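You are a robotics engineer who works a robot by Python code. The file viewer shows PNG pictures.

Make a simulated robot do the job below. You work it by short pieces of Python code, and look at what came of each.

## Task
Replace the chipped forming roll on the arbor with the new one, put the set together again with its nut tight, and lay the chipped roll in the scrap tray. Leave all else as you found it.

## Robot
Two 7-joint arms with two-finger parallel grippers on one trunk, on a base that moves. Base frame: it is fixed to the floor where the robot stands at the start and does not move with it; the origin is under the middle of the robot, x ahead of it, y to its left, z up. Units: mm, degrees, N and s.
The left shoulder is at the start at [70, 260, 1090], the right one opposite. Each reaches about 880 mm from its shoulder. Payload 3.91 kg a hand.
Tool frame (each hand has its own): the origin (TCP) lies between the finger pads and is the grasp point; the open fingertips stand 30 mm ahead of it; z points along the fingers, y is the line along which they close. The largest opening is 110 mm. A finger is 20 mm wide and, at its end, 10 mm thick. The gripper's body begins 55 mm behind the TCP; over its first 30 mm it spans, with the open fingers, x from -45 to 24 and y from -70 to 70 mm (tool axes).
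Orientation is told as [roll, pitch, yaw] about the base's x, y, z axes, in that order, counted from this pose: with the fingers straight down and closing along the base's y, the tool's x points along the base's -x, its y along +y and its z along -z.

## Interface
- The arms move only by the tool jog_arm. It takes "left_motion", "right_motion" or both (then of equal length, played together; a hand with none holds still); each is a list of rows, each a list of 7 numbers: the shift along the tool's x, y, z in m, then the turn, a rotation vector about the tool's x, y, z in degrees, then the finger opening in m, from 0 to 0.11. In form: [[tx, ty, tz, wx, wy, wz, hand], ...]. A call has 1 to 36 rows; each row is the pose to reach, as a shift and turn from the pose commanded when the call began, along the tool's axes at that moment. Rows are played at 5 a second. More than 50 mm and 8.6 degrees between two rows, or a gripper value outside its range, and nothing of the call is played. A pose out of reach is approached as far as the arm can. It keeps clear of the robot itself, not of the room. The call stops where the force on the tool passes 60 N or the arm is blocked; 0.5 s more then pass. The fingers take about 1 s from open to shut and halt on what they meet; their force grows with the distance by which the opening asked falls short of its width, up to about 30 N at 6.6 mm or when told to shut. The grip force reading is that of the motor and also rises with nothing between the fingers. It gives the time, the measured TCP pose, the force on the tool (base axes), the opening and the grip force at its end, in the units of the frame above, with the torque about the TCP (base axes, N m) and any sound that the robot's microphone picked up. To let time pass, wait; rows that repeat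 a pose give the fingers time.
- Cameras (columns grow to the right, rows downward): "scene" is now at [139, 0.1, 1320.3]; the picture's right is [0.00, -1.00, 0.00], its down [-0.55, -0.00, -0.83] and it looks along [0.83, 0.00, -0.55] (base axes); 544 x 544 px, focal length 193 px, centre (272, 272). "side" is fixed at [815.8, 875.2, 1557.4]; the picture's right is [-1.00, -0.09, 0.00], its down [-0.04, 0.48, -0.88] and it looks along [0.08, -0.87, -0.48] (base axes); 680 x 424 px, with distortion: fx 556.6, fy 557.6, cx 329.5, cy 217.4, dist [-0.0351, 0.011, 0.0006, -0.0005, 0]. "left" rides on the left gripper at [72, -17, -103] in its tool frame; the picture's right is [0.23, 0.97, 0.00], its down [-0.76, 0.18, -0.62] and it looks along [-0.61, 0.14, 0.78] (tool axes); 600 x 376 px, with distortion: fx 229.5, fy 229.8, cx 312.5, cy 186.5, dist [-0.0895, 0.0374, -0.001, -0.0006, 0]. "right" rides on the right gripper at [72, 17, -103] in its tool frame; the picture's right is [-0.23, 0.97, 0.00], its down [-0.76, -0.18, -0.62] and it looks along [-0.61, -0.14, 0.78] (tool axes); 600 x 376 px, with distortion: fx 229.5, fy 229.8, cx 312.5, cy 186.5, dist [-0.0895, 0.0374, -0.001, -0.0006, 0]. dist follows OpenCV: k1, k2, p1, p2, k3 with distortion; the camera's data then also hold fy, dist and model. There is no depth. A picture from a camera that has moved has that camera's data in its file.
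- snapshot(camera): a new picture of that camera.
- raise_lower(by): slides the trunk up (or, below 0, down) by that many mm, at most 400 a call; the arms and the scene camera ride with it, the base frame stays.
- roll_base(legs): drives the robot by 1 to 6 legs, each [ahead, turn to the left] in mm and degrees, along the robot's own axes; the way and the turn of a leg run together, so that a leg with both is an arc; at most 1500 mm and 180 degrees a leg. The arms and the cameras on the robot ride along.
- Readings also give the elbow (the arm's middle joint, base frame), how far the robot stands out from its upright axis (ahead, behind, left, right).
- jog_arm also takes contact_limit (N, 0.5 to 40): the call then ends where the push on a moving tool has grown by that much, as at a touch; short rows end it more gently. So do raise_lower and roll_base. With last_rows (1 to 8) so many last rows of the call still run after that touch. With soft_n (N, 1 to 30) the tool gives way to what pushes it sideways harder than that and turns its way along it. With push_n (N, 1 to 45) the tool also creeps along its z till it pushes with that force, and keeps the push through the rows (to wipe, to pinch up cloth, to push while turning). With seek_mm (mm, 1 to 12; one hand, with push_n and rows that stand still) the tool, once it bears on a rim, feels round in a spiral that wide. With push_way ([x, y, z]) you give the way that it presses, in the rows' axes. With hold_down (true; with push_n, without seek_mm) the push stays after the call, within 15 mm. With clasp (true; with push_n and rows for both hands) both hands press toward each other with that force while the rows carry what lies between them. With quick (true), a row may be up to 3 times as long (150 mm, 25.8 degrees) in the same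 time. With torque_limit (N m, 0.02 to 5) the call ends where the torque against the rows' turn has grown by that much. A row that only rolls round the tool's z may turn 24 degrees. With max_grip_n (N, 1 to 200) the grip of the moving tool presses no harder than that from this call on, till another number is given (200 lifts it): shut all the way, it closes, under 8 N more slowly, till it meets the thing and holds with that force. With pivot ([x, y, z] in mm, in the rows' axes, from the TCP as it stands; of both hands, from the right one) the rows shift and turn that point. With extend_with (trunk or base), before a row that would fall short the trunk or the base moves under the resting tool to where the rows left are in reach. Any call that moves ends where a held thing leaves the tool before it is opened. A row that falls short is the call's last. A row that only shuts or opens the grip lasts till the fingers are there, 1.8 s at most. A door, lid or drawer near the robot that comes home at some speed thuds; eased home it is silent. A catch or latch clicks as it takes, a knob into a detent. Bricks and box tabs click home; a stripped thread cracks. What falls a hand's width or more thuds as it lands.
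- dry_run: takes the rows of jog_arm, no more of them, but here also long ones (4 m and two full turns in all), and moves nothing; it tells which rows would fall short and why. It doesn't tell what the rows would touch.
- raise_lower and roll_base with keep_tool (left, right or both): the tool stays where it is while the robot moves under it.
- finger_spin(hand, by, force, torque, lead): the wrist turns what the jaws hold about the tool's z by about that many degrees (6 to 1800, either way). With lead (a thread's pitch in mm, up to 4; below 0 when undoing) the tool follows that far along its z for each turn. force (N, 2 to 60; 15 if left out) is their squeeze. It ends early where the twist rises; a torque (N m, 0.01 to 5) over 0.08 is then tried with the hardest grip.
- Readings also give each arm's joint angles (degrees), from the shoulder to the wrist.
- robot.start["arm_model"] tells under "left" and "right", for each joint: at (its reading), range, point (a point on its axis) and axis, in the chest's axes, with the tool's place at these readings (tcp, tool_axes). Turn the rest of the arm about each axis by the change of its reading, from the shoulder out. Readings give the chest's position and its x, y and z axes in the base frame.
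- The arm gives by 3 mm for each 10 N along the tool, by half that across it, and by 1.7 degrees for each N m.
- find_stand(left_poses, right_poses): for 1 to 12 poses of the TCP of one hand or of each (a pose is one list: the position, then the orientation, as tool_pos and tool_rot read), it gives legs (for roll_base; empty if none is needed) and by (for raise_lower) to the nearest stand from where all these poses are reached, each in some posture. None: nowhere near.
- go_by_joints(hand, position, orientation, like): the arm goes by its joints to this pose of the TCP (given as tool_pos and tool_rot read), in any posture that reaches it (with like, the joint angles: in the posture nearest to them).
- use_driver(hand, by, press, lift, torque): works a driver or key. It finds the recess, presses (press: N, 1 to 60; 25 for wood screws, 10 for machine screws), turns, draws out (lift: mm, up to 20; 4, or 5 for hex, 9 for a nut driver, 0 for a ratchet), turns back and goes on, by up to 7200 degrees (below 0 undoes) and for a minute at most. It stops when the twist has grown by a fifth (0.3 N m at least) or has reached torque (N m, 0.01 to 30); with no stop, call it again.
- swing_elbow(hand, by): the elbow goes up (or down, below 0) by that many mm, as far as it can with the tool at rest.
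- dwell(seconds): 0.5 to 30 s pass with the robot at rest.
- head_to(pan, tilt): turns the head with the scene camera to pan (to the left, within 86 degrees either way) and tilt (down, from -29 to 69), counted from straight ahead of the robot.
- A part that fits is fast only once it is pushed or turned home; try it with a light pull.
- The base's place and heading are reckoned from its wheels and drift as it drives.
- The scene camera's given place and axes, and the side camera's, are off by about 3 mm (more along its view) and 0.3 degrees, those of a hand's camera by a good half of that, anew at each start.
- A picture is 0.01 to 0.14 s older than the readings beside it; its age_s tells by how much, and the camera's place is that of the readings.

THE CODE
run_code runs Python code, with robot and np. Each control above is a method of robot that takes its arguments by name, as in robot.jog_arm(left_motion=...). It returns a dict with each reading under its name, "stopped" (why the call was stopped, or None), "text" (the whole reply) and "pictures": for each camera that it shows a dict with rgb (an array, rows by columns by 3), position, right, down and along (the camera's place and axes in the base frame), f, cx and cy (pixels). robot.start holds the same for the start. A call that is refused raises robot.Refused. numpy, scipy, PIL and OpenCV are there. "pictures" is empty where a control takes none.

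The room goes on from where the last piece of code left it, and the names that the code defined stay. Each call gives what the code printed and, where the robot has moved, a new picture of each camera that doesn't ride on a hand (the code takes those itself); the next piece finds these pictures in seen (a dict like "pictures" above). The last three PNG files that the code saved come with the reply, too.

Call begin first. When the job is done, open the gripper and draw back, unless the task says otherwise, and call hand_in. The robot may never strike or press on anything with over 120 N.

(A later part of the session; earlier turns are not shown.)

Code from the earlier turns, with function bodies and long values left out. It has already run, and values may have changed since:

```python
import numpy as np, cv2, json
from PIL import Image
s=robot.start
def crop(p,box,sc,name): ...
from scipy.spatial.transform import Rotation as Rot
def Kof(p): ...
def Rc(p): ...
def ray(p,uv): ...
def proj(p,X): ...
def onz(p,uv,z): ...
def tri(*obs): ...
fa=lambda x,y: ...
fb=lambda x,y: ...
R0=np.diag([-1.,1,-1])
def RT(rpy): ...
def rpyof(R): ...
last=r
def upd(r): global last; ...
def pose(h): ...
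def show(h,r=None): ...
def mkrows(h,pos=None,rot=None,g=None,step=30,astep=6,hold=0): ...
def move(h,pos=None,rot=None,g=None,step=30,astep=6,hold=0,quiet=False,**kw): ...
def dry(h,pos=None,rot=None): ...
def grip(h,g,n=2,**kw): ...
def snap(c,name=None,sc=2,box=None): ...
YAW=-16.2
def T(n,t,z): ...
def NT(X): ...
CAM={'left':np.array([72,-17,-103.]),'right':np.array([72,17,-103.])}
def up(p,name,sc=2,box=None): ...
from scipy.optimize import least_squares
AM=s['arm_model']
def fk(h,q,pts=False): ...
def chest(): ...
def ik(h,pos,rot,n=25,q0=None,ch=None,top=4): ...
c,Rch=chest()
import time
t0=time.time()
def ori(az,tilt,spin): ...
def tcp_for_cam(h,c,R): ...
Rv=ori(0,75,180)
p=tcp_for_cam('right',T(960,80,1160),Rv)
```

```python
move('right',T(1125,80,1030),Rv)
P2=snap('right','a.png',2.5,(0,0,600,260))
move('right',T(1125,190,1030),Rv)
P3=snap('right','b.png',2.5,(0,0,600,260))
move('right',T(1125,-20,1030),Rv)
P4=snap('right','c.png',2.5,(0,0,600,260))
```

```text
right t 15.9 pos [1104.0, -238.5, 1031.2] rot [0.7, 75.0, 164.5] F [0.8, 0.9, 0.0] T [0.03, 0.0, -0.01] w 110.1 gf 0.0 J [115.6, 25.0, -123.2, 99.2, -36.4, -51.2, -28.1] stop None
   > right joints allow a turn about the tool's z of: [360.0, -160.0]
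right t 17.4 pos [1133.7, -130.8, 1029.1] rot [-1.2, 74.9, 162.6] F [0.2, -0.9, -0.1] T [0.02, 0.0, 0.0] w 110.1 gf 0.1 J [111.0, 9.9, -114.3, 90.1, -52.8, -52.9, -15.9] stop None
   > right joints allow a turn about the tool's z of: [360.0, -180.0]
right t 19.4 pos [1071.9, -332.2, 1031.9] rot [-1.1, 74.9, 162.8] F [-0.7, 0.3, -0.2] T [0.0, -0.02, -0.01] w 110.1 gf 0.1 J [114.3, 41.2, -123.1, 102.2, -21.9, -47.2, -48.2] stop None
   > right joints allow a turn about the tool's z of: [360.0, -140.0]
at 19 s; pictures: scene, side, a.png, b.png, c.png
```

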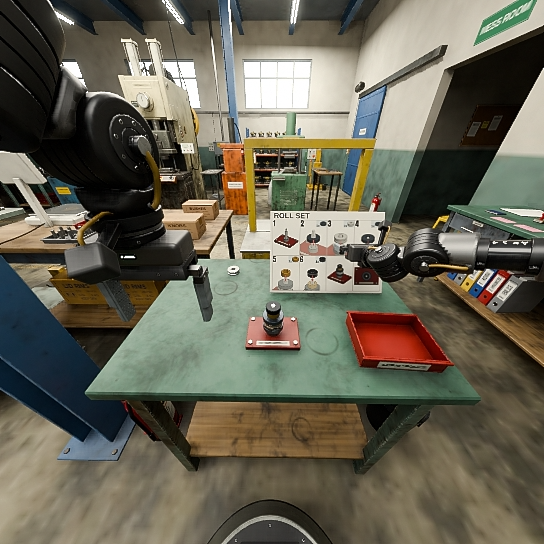

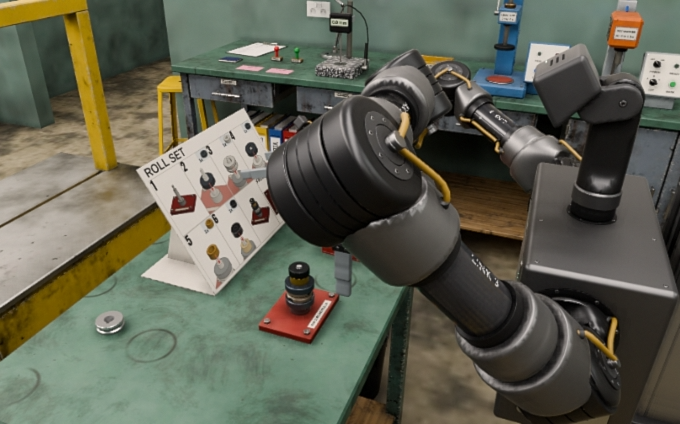

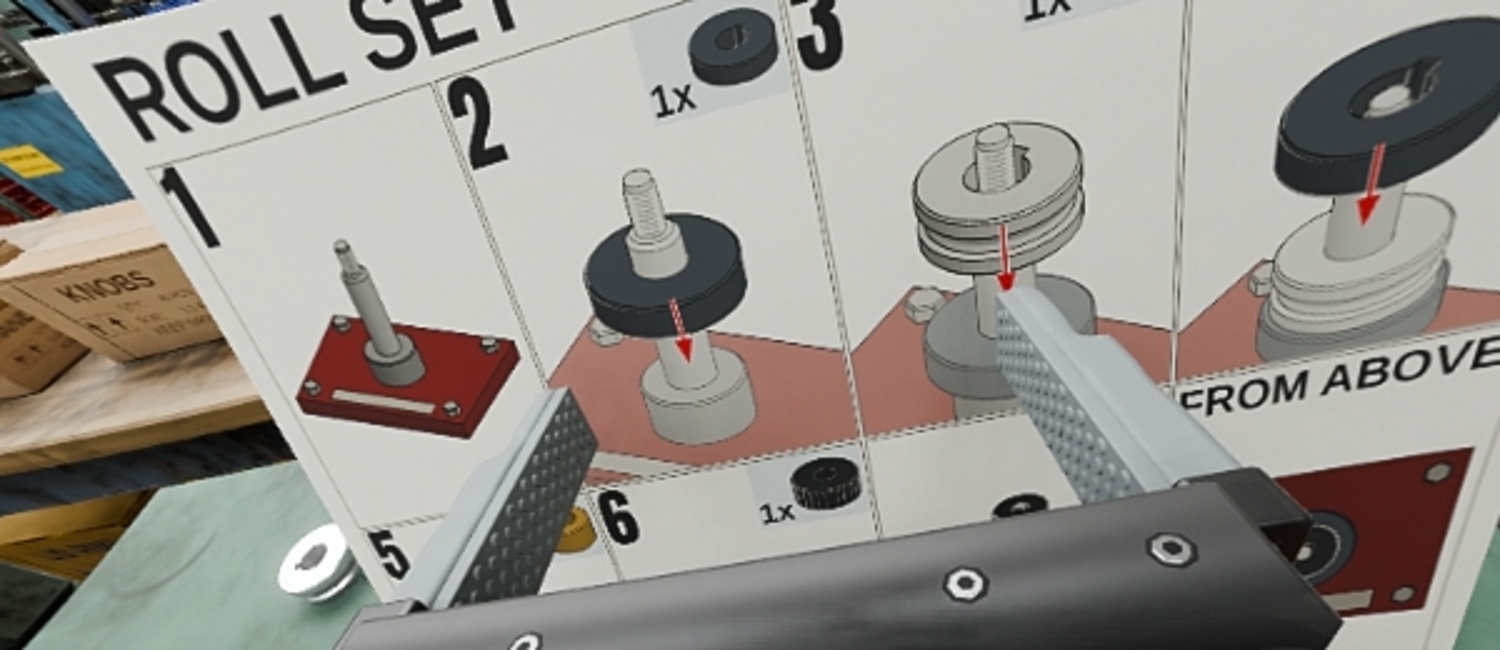

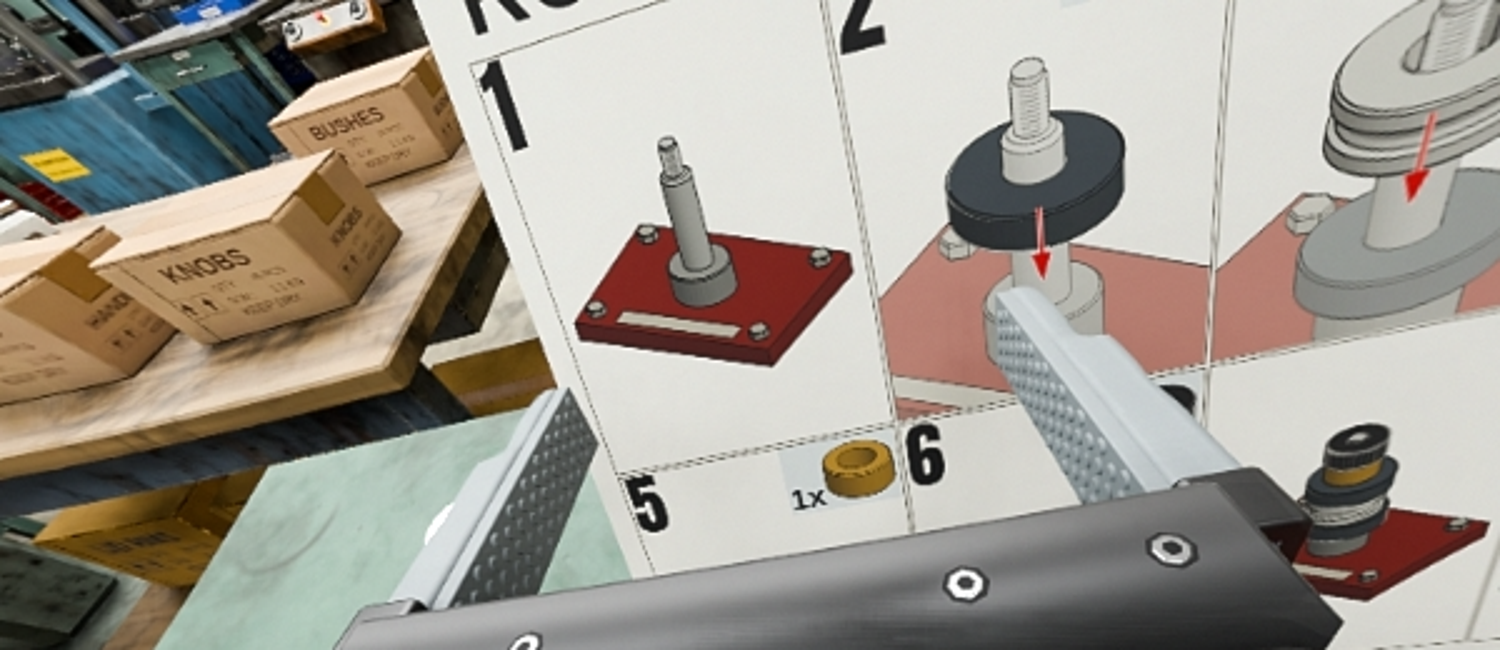

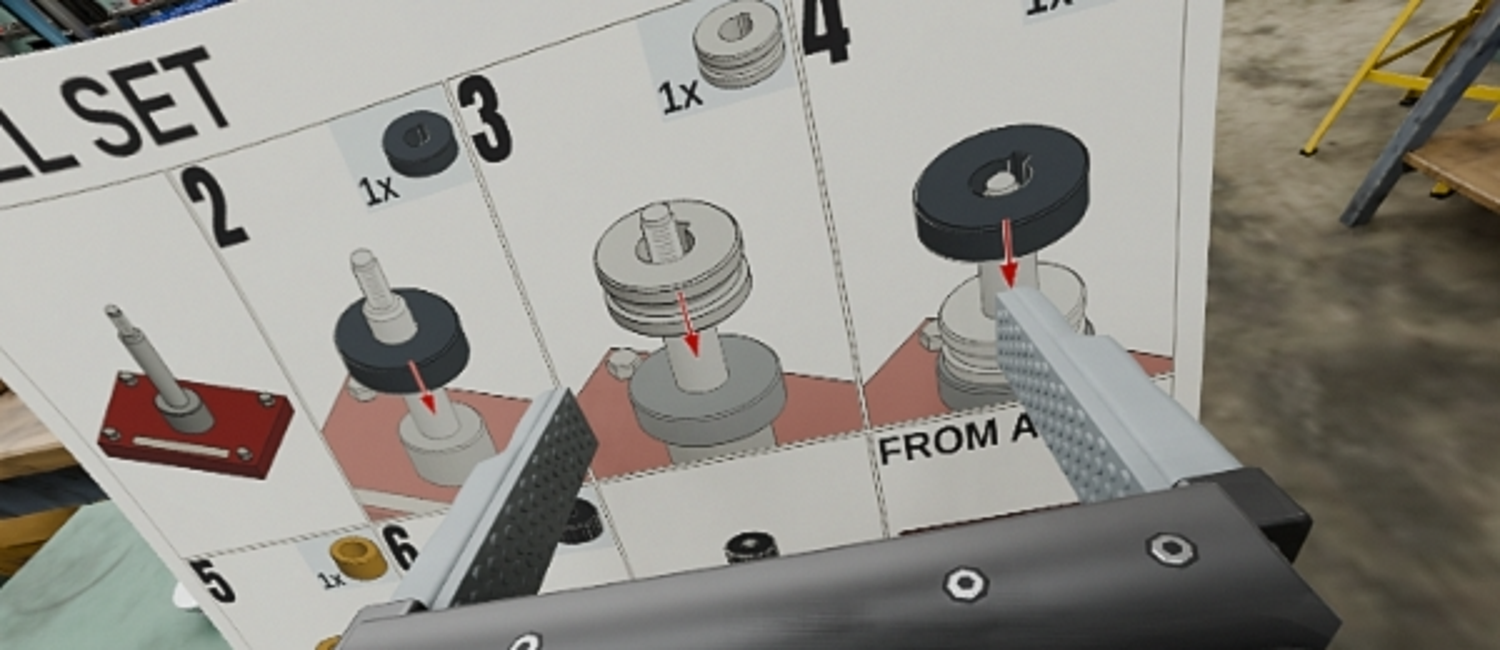

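```python
move('right',T(1000,0,1080),Rv)
move('left',T(780,500,1130),ori(0,0,90),astep=8)
move('left',T(800,540,1130),ori(0,0,179),astep=8)
Rv2=ori(50,65,180)
A0=T(909,274,920)
def campose(h,target,az,tilt,dist,spin=180,off=22):
    R=ori(az,tilt,spin)
    v=R@np.array([-np.sin(np.radians(off)),0,np.cos(np.radians(off))])
    c=np.array(target)-v*dist
    return tcp_for_cam(h,c,R),R
p,Rv2=campose('right',A0,50,75,210);print(NT(p))
dry('right',p,Rv2)
```

```text
right t 21.1 pos [961.7, -281.6, 1078.8] rot [1.0, 75.6, 164.7] F [-0.2, -0.1, -0.3] T [0.02, -0.04, 0.01] w 110.1 gf 0.0 J [127.5, 41.8, -119.7, 127.9, -57.9, -55.3, -12.8] stop None
   > right joints allow a turn about the tool's z of: [180.0, -160.0]
left t 24.0 pos [888.8, 263.5, 1129.6] rot [0.3, 0.1, 73.7] F [-1.0, 0.0, -0.6] T [-0.01, -0.03, -0.01] w 109.9 gf 0.1 J [154.1, 31.4, -117.5, 118.7, -73.3, 51.2, -98.8] stop None
   > left joints allow a turn about the tool's z of: [70.0, -270.0]
left t 26.9 pos [918.4, 295.4, 1128.6] rot [0.0, 0.2, 163.2] F [0.9, 0.3, 0.8] T [-0.02, -0.04, -0.02] w 109.9 gf 0.1 J [155.5, 33.3, -124.2, 115.2, -75.5, 49.6, -19.0] stop None
   > left joints allow a turn about the tool's z of: [150.0, -190.0]
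[840.15 218.39 950.18]
every row is in reach
at 27 s; pictures: scene, side
```

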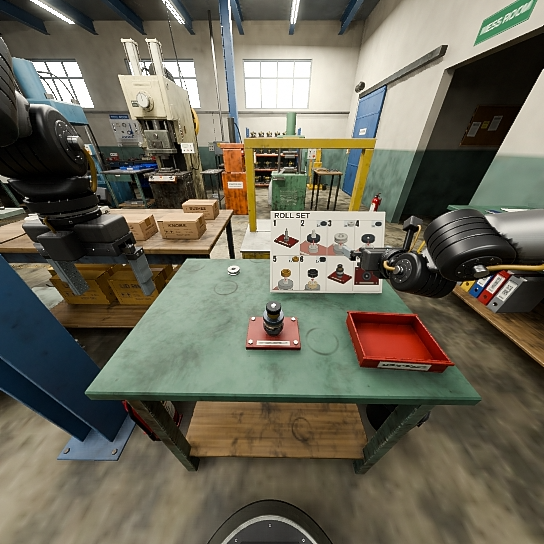

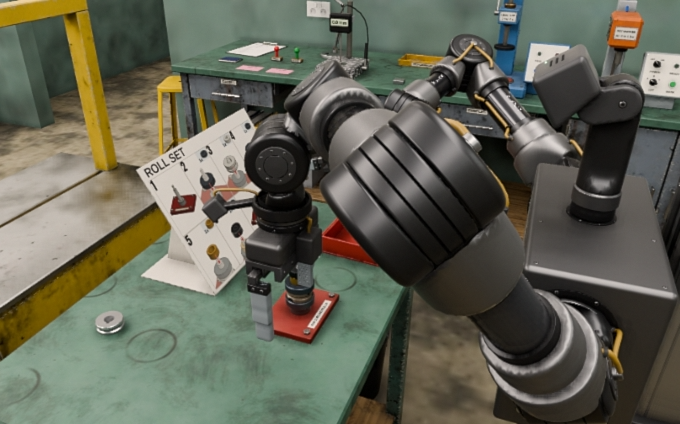

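```python
move('right',T(830,190,1070),Rv2)
P5=snap('right')
move('right',p,Rv2,step=20)
P6=snap('right','a.png',2.5,(0,0,600,260))
crop(P6,(240,0,440,200),5,'b.png')
```

```text
right t 28.9 pos [893.6, -136.9, 1071.8] rot [0.3, 75.3, -165.0] F [-0.3, 0.5, 0.2] T [-0.01, -0.02, -0.01] w 110.1 gf 0.1 J [130.7, 45.3, -126.4, 143.7, -17.5, -51.0, -48.2] stop None
   > right hand out of reach, approached as far as the arm can: row 6 (row 6: joint 4 at its end (1 is at the shoulder); short by 14.0 mm and 3.0 degrees)
   > right joints allow a turn about the tool's z of: [220.0, -130.0]
right t 29.8 pos [892.6, -124.6, 1059.8] rot [0.5, 75.1, -162.8] F [-0.1, 0.9, -0.5] T [-0.03, 0.01, 0.02] w 110.1 gf 0.1 J [133.9, 41.2, -138.0, 143.7, -0.9, -51.4, -57.3] stop None
   > right hand out of reach, approached as far as the arm can: row 2 (row 2: joint 4 at its end (1 is at the shoulder); short by 19.0 mm and 2.0 degrees)
   > right joints allow a turn about the tool's z of: [230.0, -120.0]
at 30 s; pictures: scene, side, a.png, b.png
```

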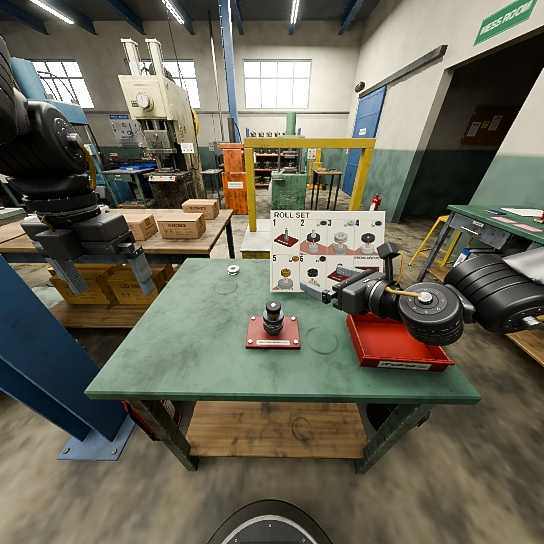

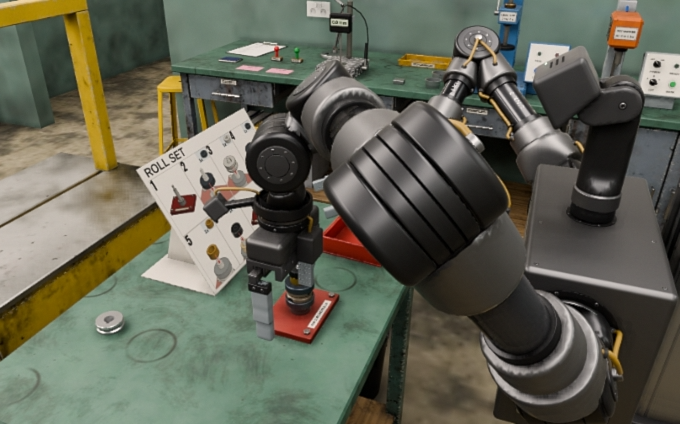

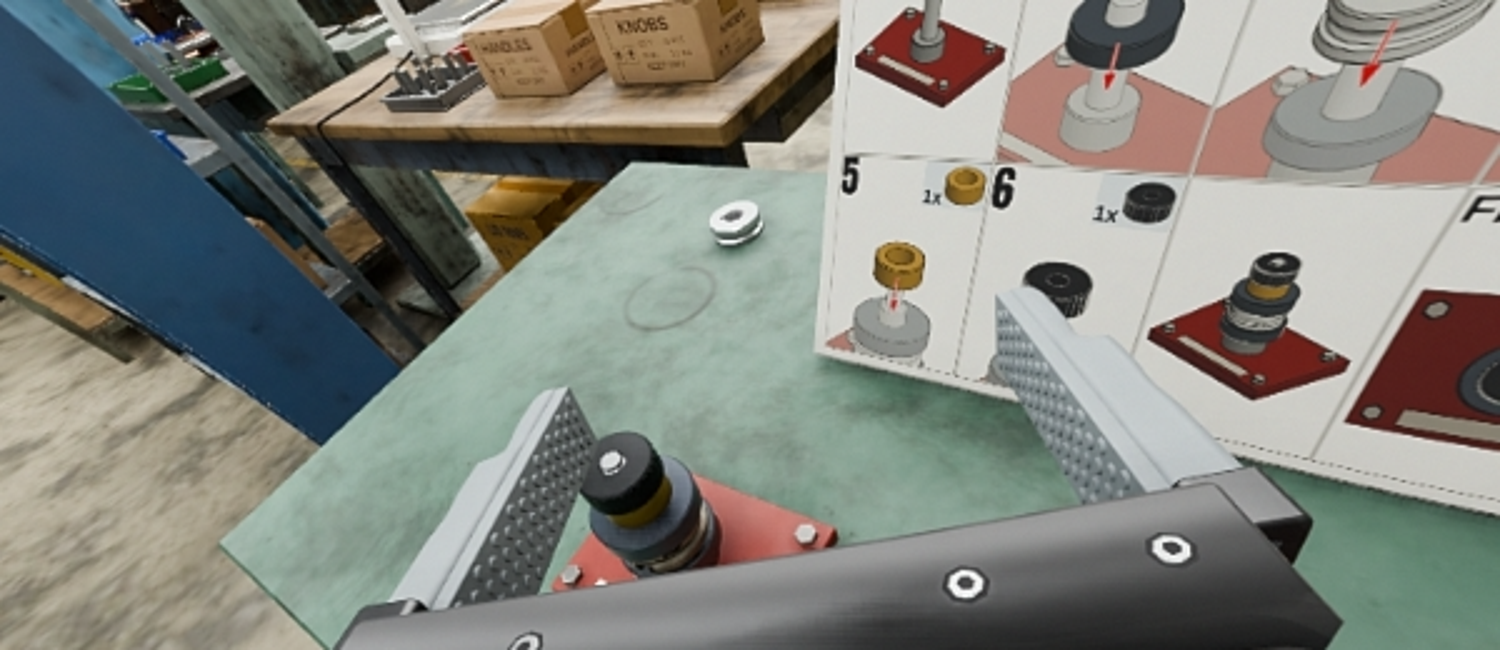

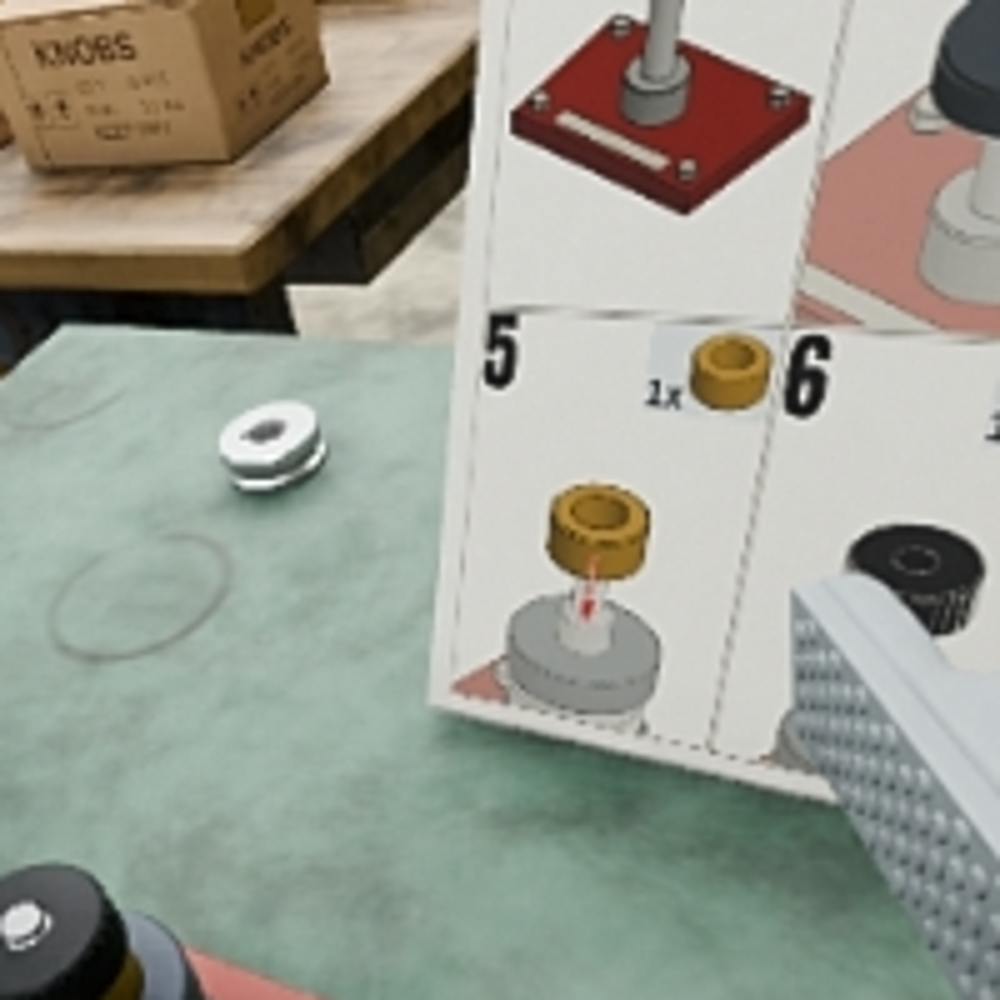

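```python
c,Rch=chest()
for dz in (0,120,240):
  print('dz',dz)
  for h,p_,R_ in [('right',p,Rv2),('left',T(909,274,990),ori(0,0,180)),('left',T(909,274,900),ori(0,0,180)),('left',T(900,480,880),ori(0,0,180)),('right',T(880,-20,900),ori(0,0,180))]:
    for o in ik(h,p_,R_,4,ch=(c+[0,0,dz],Rch),top=1): print('  ',h,NT(p_).round(),round(o[0]),o[1].round(),o[2].round())
```

```text
dz 0
   right [840. 218. 950.] 1 [ 61.  42. -71. 143. -24. -50. -93.] [ 728. -224.  952.]
   left [909. 274. 990.] 20 [ 127.   -3. -118.   86.  -62.   39.   -0.] [ 765.  478. 1306.]
   left [909. 274. 900.] 20 [ 116.   -3. -118.   88.  -62.   27.    2.] [ 802.  481. 1243.]
   left [900. 480. 880.] 20 [ 117.   26. -122.  108.  -64.   17.  -11.] [ 779.  669. 1232.]
   right [880. -20. 900.] 17 [ 122.   37. -125.  113.  -67.   17.  -18.] [ 739. -200. 1241.]
dz 120
   right [840. 218. 950.] 12 [  23.   36.  -52.  132.  -13.  -38. -133.] [ 602. -197.  922.]
   left [909. 274. 990.] 20 [ 112.   -3. -118.   88.  -62.   23.    1.] [ 811.  481. 1339.]
   left [909. 274. 900.] 20 [ 100.   -3. -117.   84.  -63.   13.   -2.] [ 830.  478. 1261.]
   left [900. 480. 880.] 21 [  99.   26. -120.  102.  -63.    3.  -15.] [ 807.  670. 1250.]
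   right [880. -20. 900.] 19 [ 103.   38. -121.  109.  -65.    2.  -21.] [ 770. -204. 1263.]
dz 240
   right [840. 218. 950.] 27 [  24.   38.  -73.  115.   12.  -20. -145.] [ 595. -201. 1042.]
   left [909. 274. 990.] 19 [  96.   -4. -117.   82.  -63.   10.   -4.] [ 833.  477. 1353.]
   left [909. 274. 900.] 19 [  82.   -4. -115.   70.  -65.    1.  -14.] [ 828.  470. 1266.]
   left [900. 480. 880.] 22 [  81.   25. -114.   89.  -62.   -8.  -26.] [ 805.  662. 1258.]
   right [880. -20. 900.] 21 [  83.   37. -114.   98.  -63.   -9.  -30.] [ 775. -198. 1276.]
at 30 s; pictures: none, as the robot has not moved
```

```python
upd(robot.raise_lower(by=120));show('right')
p,Rv2=campose('right',A0,70,75,200);print(NT(p))
for o in ik('right',p,Rv2,6): print(round(o[0]),o[1].round(),o[2].round())
dry('right',p+[0,0,60],Rv2)
```

```text
right t 31.9 pos [893.5, -124.1, 1180.2] rot [0.3, 75.0, -163.0] F [-0.3, -0.9, -1.1] T [0.01, 0.0, -0.02] w 110.1 gf 0.1 J [133.8, 41.0, -139.0, 143.8, 0.8, -51.8, -58.7] stop None
[866.05 205.7  944.16]
25 [  35.   42.  -53.  119.  -28.   -7. -125.] [ 646. -226.  977.]
25 [  41.   45.  -63.  119.  -21.   -7. -123.] [ 659. -238. 1001.]
every row is in reach
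at 32 s; pictures: scene, side
```

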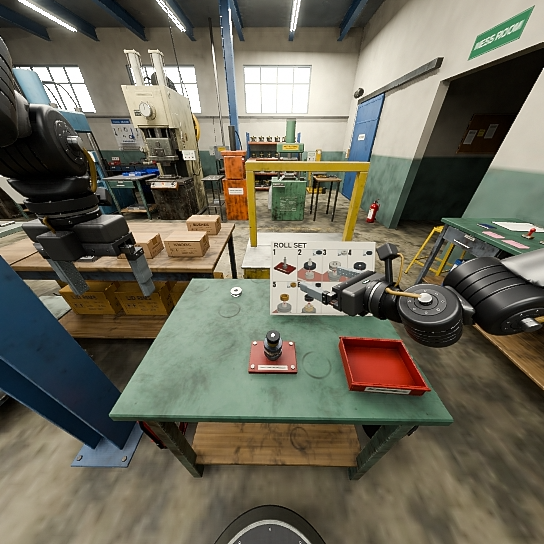

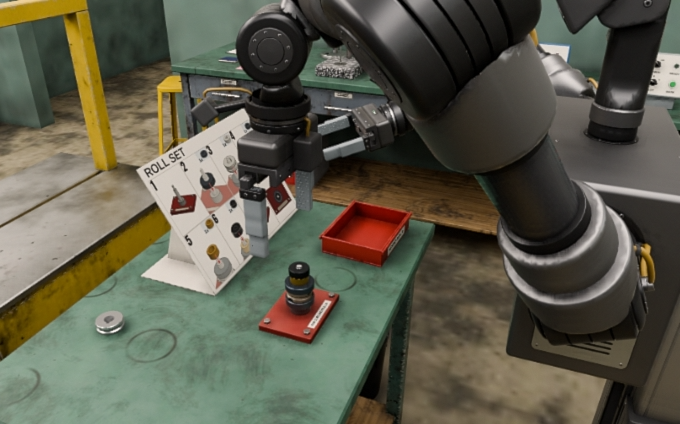

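```python
move('right',T(860,185,1020),Rv2)
print(NT(last['right_elbow']))
P7=snap('right')
move('right',T(862,190,955),Rv2,step=15)
print(NT(last['right_elbow']))
P8=snap('right','a.png',2.5,(0,0,600,260))
u,v=proj(P8,A0)[0];crop(P8,(int(u)-80,int(v)-90,int(u)+80,int(v)+90),6,'b.png')
```

```text
right t 33.8 pos [876.7, -63.5, 1019.2] rot [1.0, 75.0, -125.1] F [-0.1, -0.1, 1.0] T [-0.01, 0.0, 0.01] w 110.1 gf 0.1 J [90.2, 48.8, -123.4, 127.0, 14.5, -8.2, -108.1] stop None
   > right joints allow a turn about the tool's z of: [280.0, -60.0]
[ 729.66 -260.89 1198.3 ]
right t 35.3 pos [882.0, -57.4, 954.9] rot [-0.8, 74.7, -127.1] F [-0.4, -0.5, 0.3] T [-0.03, -0.01, 0.06] w 110.1 gf 0.1 J [81.8, 45.4, -124.5, 120.9, 19.5, -6.1, -113.6] stop None
   > right joints allow a turn about the tool's z of: [290.0, -60.0]
[ 737.39 -242.71 1153.9 ]
at 35 s; pictures: scene, side, a.png, b.png
```

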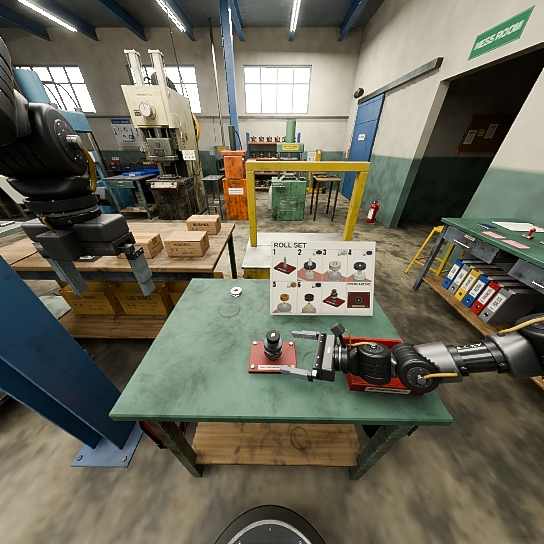

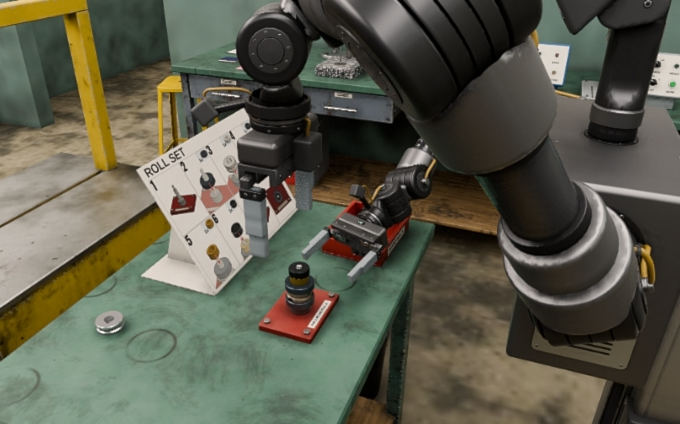

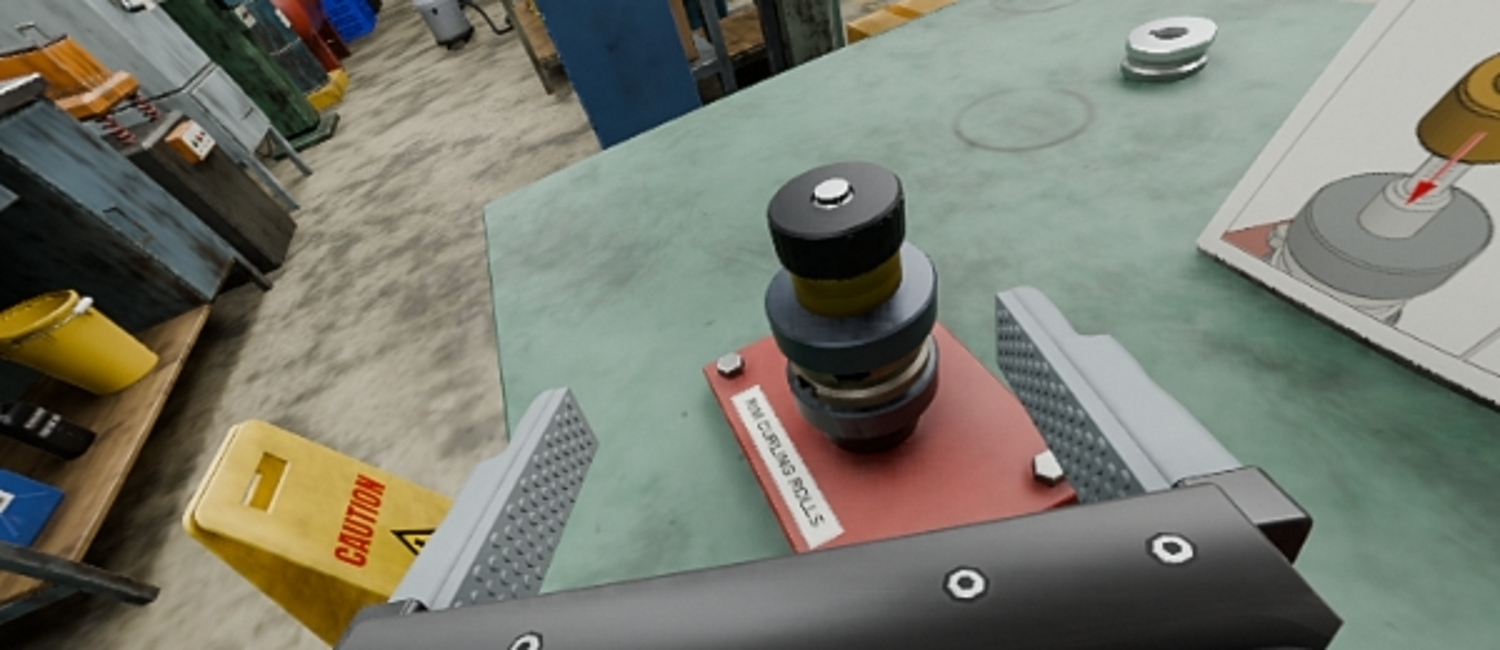

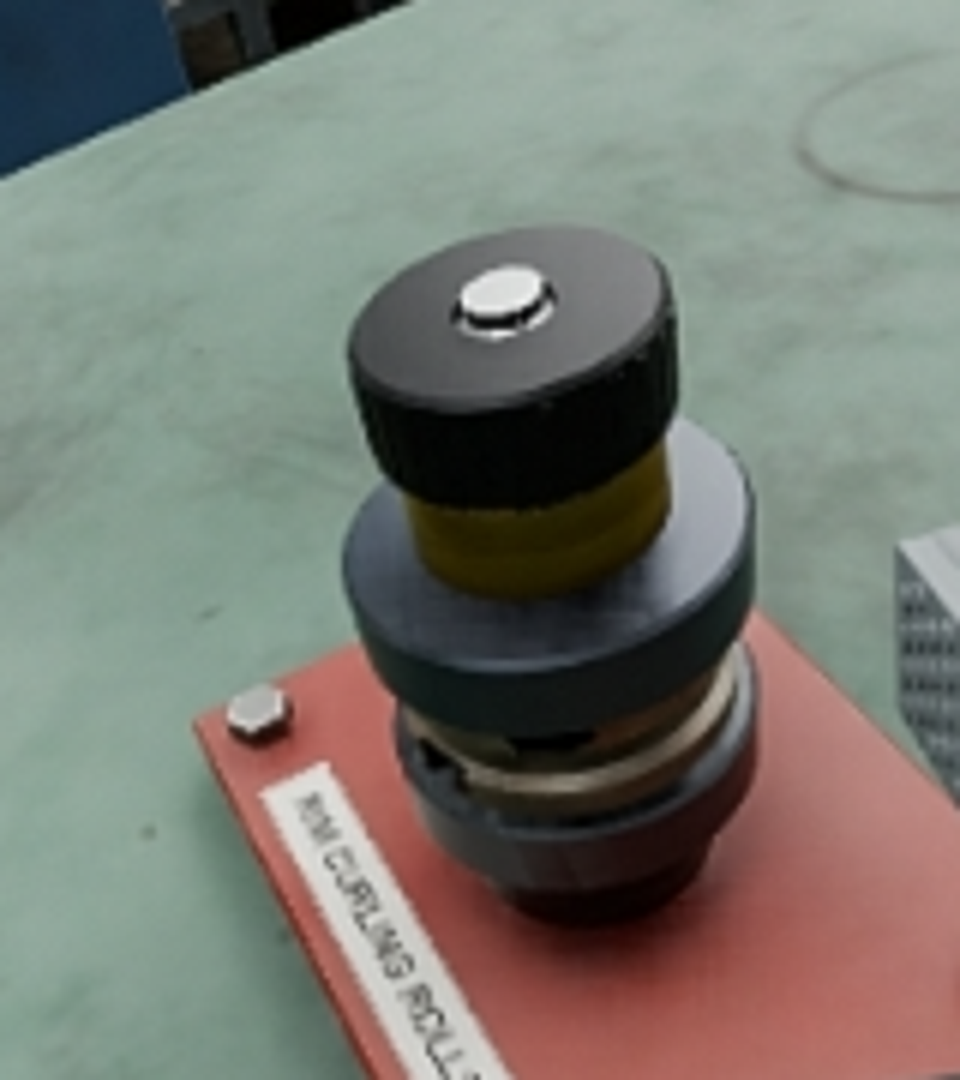

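```python
move('left',T(909,300,1120),ori(0,0,180))
move('left',T(909,274,1030),ori(0,0,180),step=20,hold=1)
Q1=snap('left','a.png',2.5,(0,0,600,260))
move('left',T(909,274,1030),ori(0,0,90),astep=8,hold=1)
Q2=snap('left','b.png',2.5,(0,0,600,260))
P9=snap('right','c.png',2.5,(0,0,600,260))
```

```text
left t 37.7 pos [953.3, 33.4, 1119.5] rot [-0.2, -0.2, 163.6] F [0.9, 0.1, 0.3] T [0.03, -0.03, 0.0] w 109.9 gf 0.0 J [128.6, 0.1, -118.2, 89.3, -62.6, 38.9, -1.4] stop None
   > left joints allow a turn about the tool's z of: [190.0, -180.0]
left t 39.3 pos [950.4, 9.1, 1029.6] rot [0.3, 0.4, 163.4] F [0.2, 0.4, 0.1] T [0.01, -0.01, 0.0] w 109.9 gf 0.1 J [119.1, -3.2, -120.2, 89.6, -57.9, 28.8, 3.0] stop None
   > left joints allow a turn about the tool's z of: [190.0, -180.0]
left t 42.5 pos [949.0, 10.0, 1030.6] rot [0.0, 0.0, 74.1] F [0.7, -0.6, -0.6] T [-0.02, -0.04, 0.03] w 109.9 gf 0.1 J [123.6, -5.9, -128.1, 90.4, -47.7, 33.2, -82.4] stop None
   > left joints allow a turn about the tool's z of: [100.0, -260.0]
at 42 s; pictures: scene, side, a.png, b.png, c.png
```

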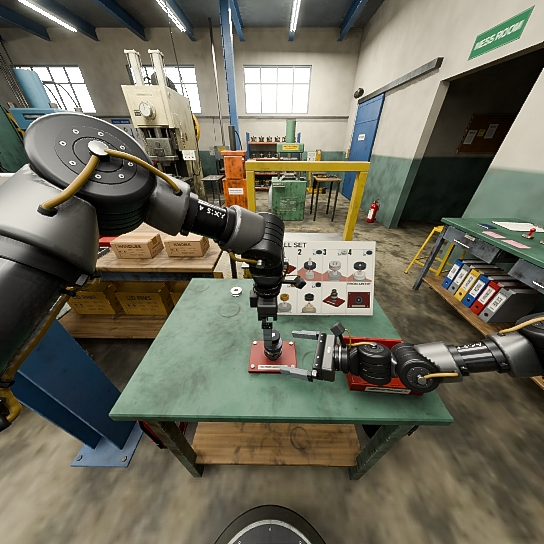

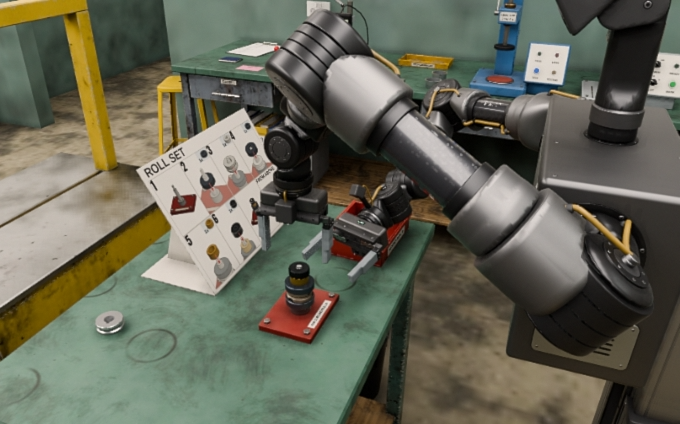

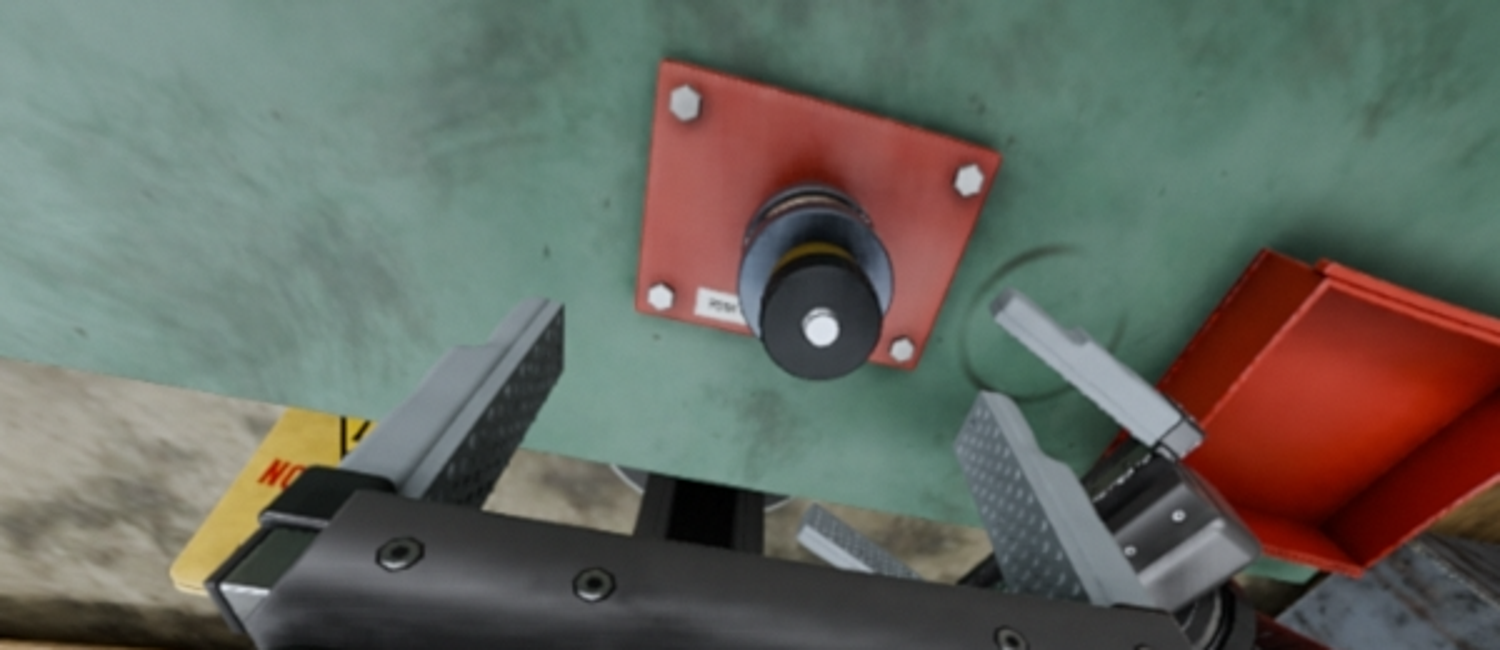

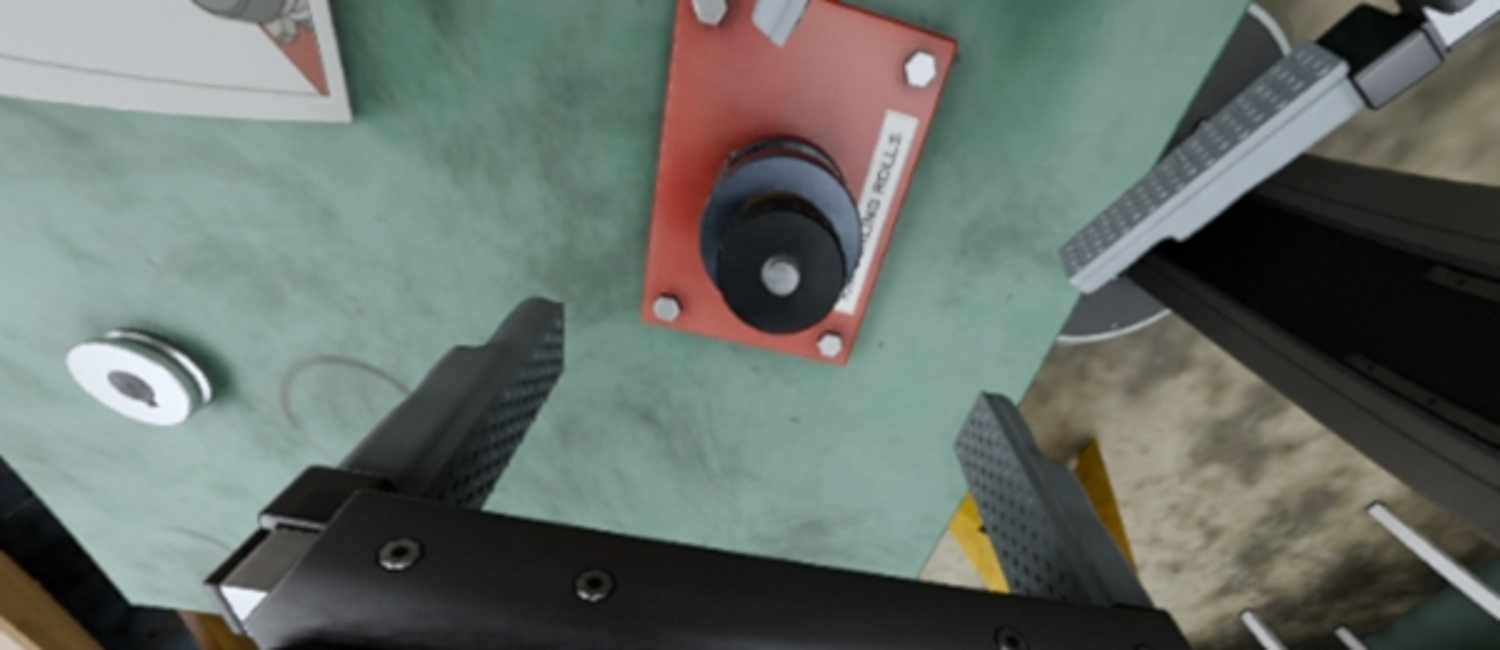

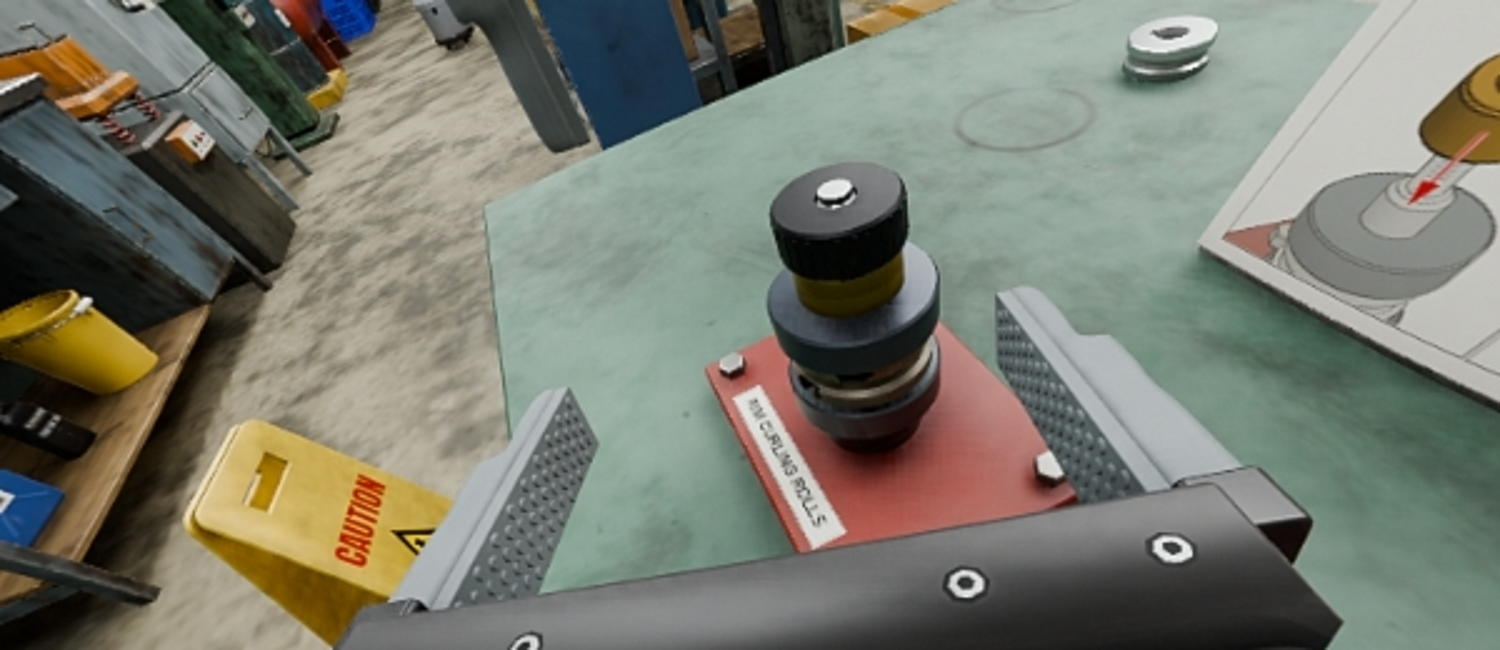

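```python
f25=lambda x,y:(x/2.5-.5,y/2.5-.5)
def tn(*o):
    X,e=tri(*o);return NT(X).round(1),e
print('stud',tn((Q1,f25(821,329)),(Q2,f25(780,276)),(P9,f25(835,189))))
print('stud L',tn((Q1,f25(821,329)),(Q2,f25(780,276))))
print('stud R',tn((P6,f25(611,460)),(P9,f25(835,189))))
print('bolt FL',tn((Q1,f25(660,297)),(Q2,f25(829,345)),(P9,f25(732,362))))
print('bolt BR',tn((Q1,f25(968,181)),(Q2,f25(709,10)),(P9,f25(1049,464))))
print('bolt BL',tn((Q1,f25(685,104)),(Q2,f25(666,308))))
print('bolt FR',tn((Q1,f25(902,350)),(Q2,f25(920,70))))
print('new',tn((Q2,f25(131,386)),(P9,f25(1168,33)),(P6,f25(733,216))))
print('spot',tn((Q1,f25(656,337)),(Q2,f25(880,345)),(P9,f25(685,413))))
print('plate corner',tn((Q1,f25(637,309)),(Q2,f25(847,364)),(P9,f25(705,368))))
def overlay(p,circles,name,ctr,half=(80,90),sc=6,pts=()):
    u,v=proj(p,ctr)[0];x0,y0=int(u)-half[0],int(v)-half[1]
    im=Image.fromarray(np.asarray(p['rgb']).astype(np.uint8)).crop((x0,y0,x0+2*half[0],y0+2*half[1]))
    im=np.array(im.resize((im.width*sc,im.height*sc),Image.BICUBIC))
    im=(255*(im/255.)**0.7).astype(np.uint8)
    a=np.linspace(0,2*np.pi,61)
    for (C_,r_) in circles:
        P=np.array(C_)+np.c_[r_*np.cos(a),r_*np.sin(a),0*a]
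        q=(proj(p,P)-[x0,y0]+.5)*sc
        for k in q: cv2.circle(im,(int(round(k[0])),int(round(k[1]))),1,(0,255,0),-1)
    for P in pts:
        k=((proj(p,P)-[x0,y0]+.5)*sc)[0];cv2.drawMarker(im,(int(k[0]),int(k[1])),(255,0,0),0,10,1)
    if name: Image.fromarray(im).save(name)
    return im,(x0,y0)
```

```text
stud (array([911.3, 261.2, 966.2]), [2.3, 1.8, 0.7])
stud L (array([911.6, 261.2, 968.5]), [1.9, 1.9])
stud R (array([911.7, 260.7, 965.7]), [0.1, 0.1])
bolt FL (array([869.9, 323.8, 869.6]), [3.0, 2.7, 1.2])
bolt BR (array([951.7, 200.4, 869.7]), [3.0, 2.9, 2.0])
bolt BL (array([952.9, 320.7, 878.3]), [2.3, 2.3])
bolt FR (array([870.4, 202.4, 876.1]), [2.1, 2.1])
new (array([1238.5,  433.3,  871.2]), [1.7, 1.7, 0.8])
spot (array([838.6, 326.2, 850.3]), [2.8, 3.0, 1.0])
plate corner (array([857.3, 335.4, 863.1]), [1.8, 1.7, 0.7])
at 42 s; pictures: none, as the robot has not moved
```

```python
an,at=911.6,260.8
cs=[(T(an,at,z),r_) for z,r_ in [(966,5),(964,20),(948,20),(932,16.5),(932,28),(918,28),(898,28),(884,28),(864,18)]]
overlay(P9,cs,'a.png',T(an,at,925),(60,75),7);
overlay(P9,[],'b.png',T(an,at,925),(60,75),7);
overlay(seen['side'],[],'c.png',T(an+3,at+10,920),(40,45),10);
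```

```text
at 42 s; pictures: a.png, b.png, c.png
```

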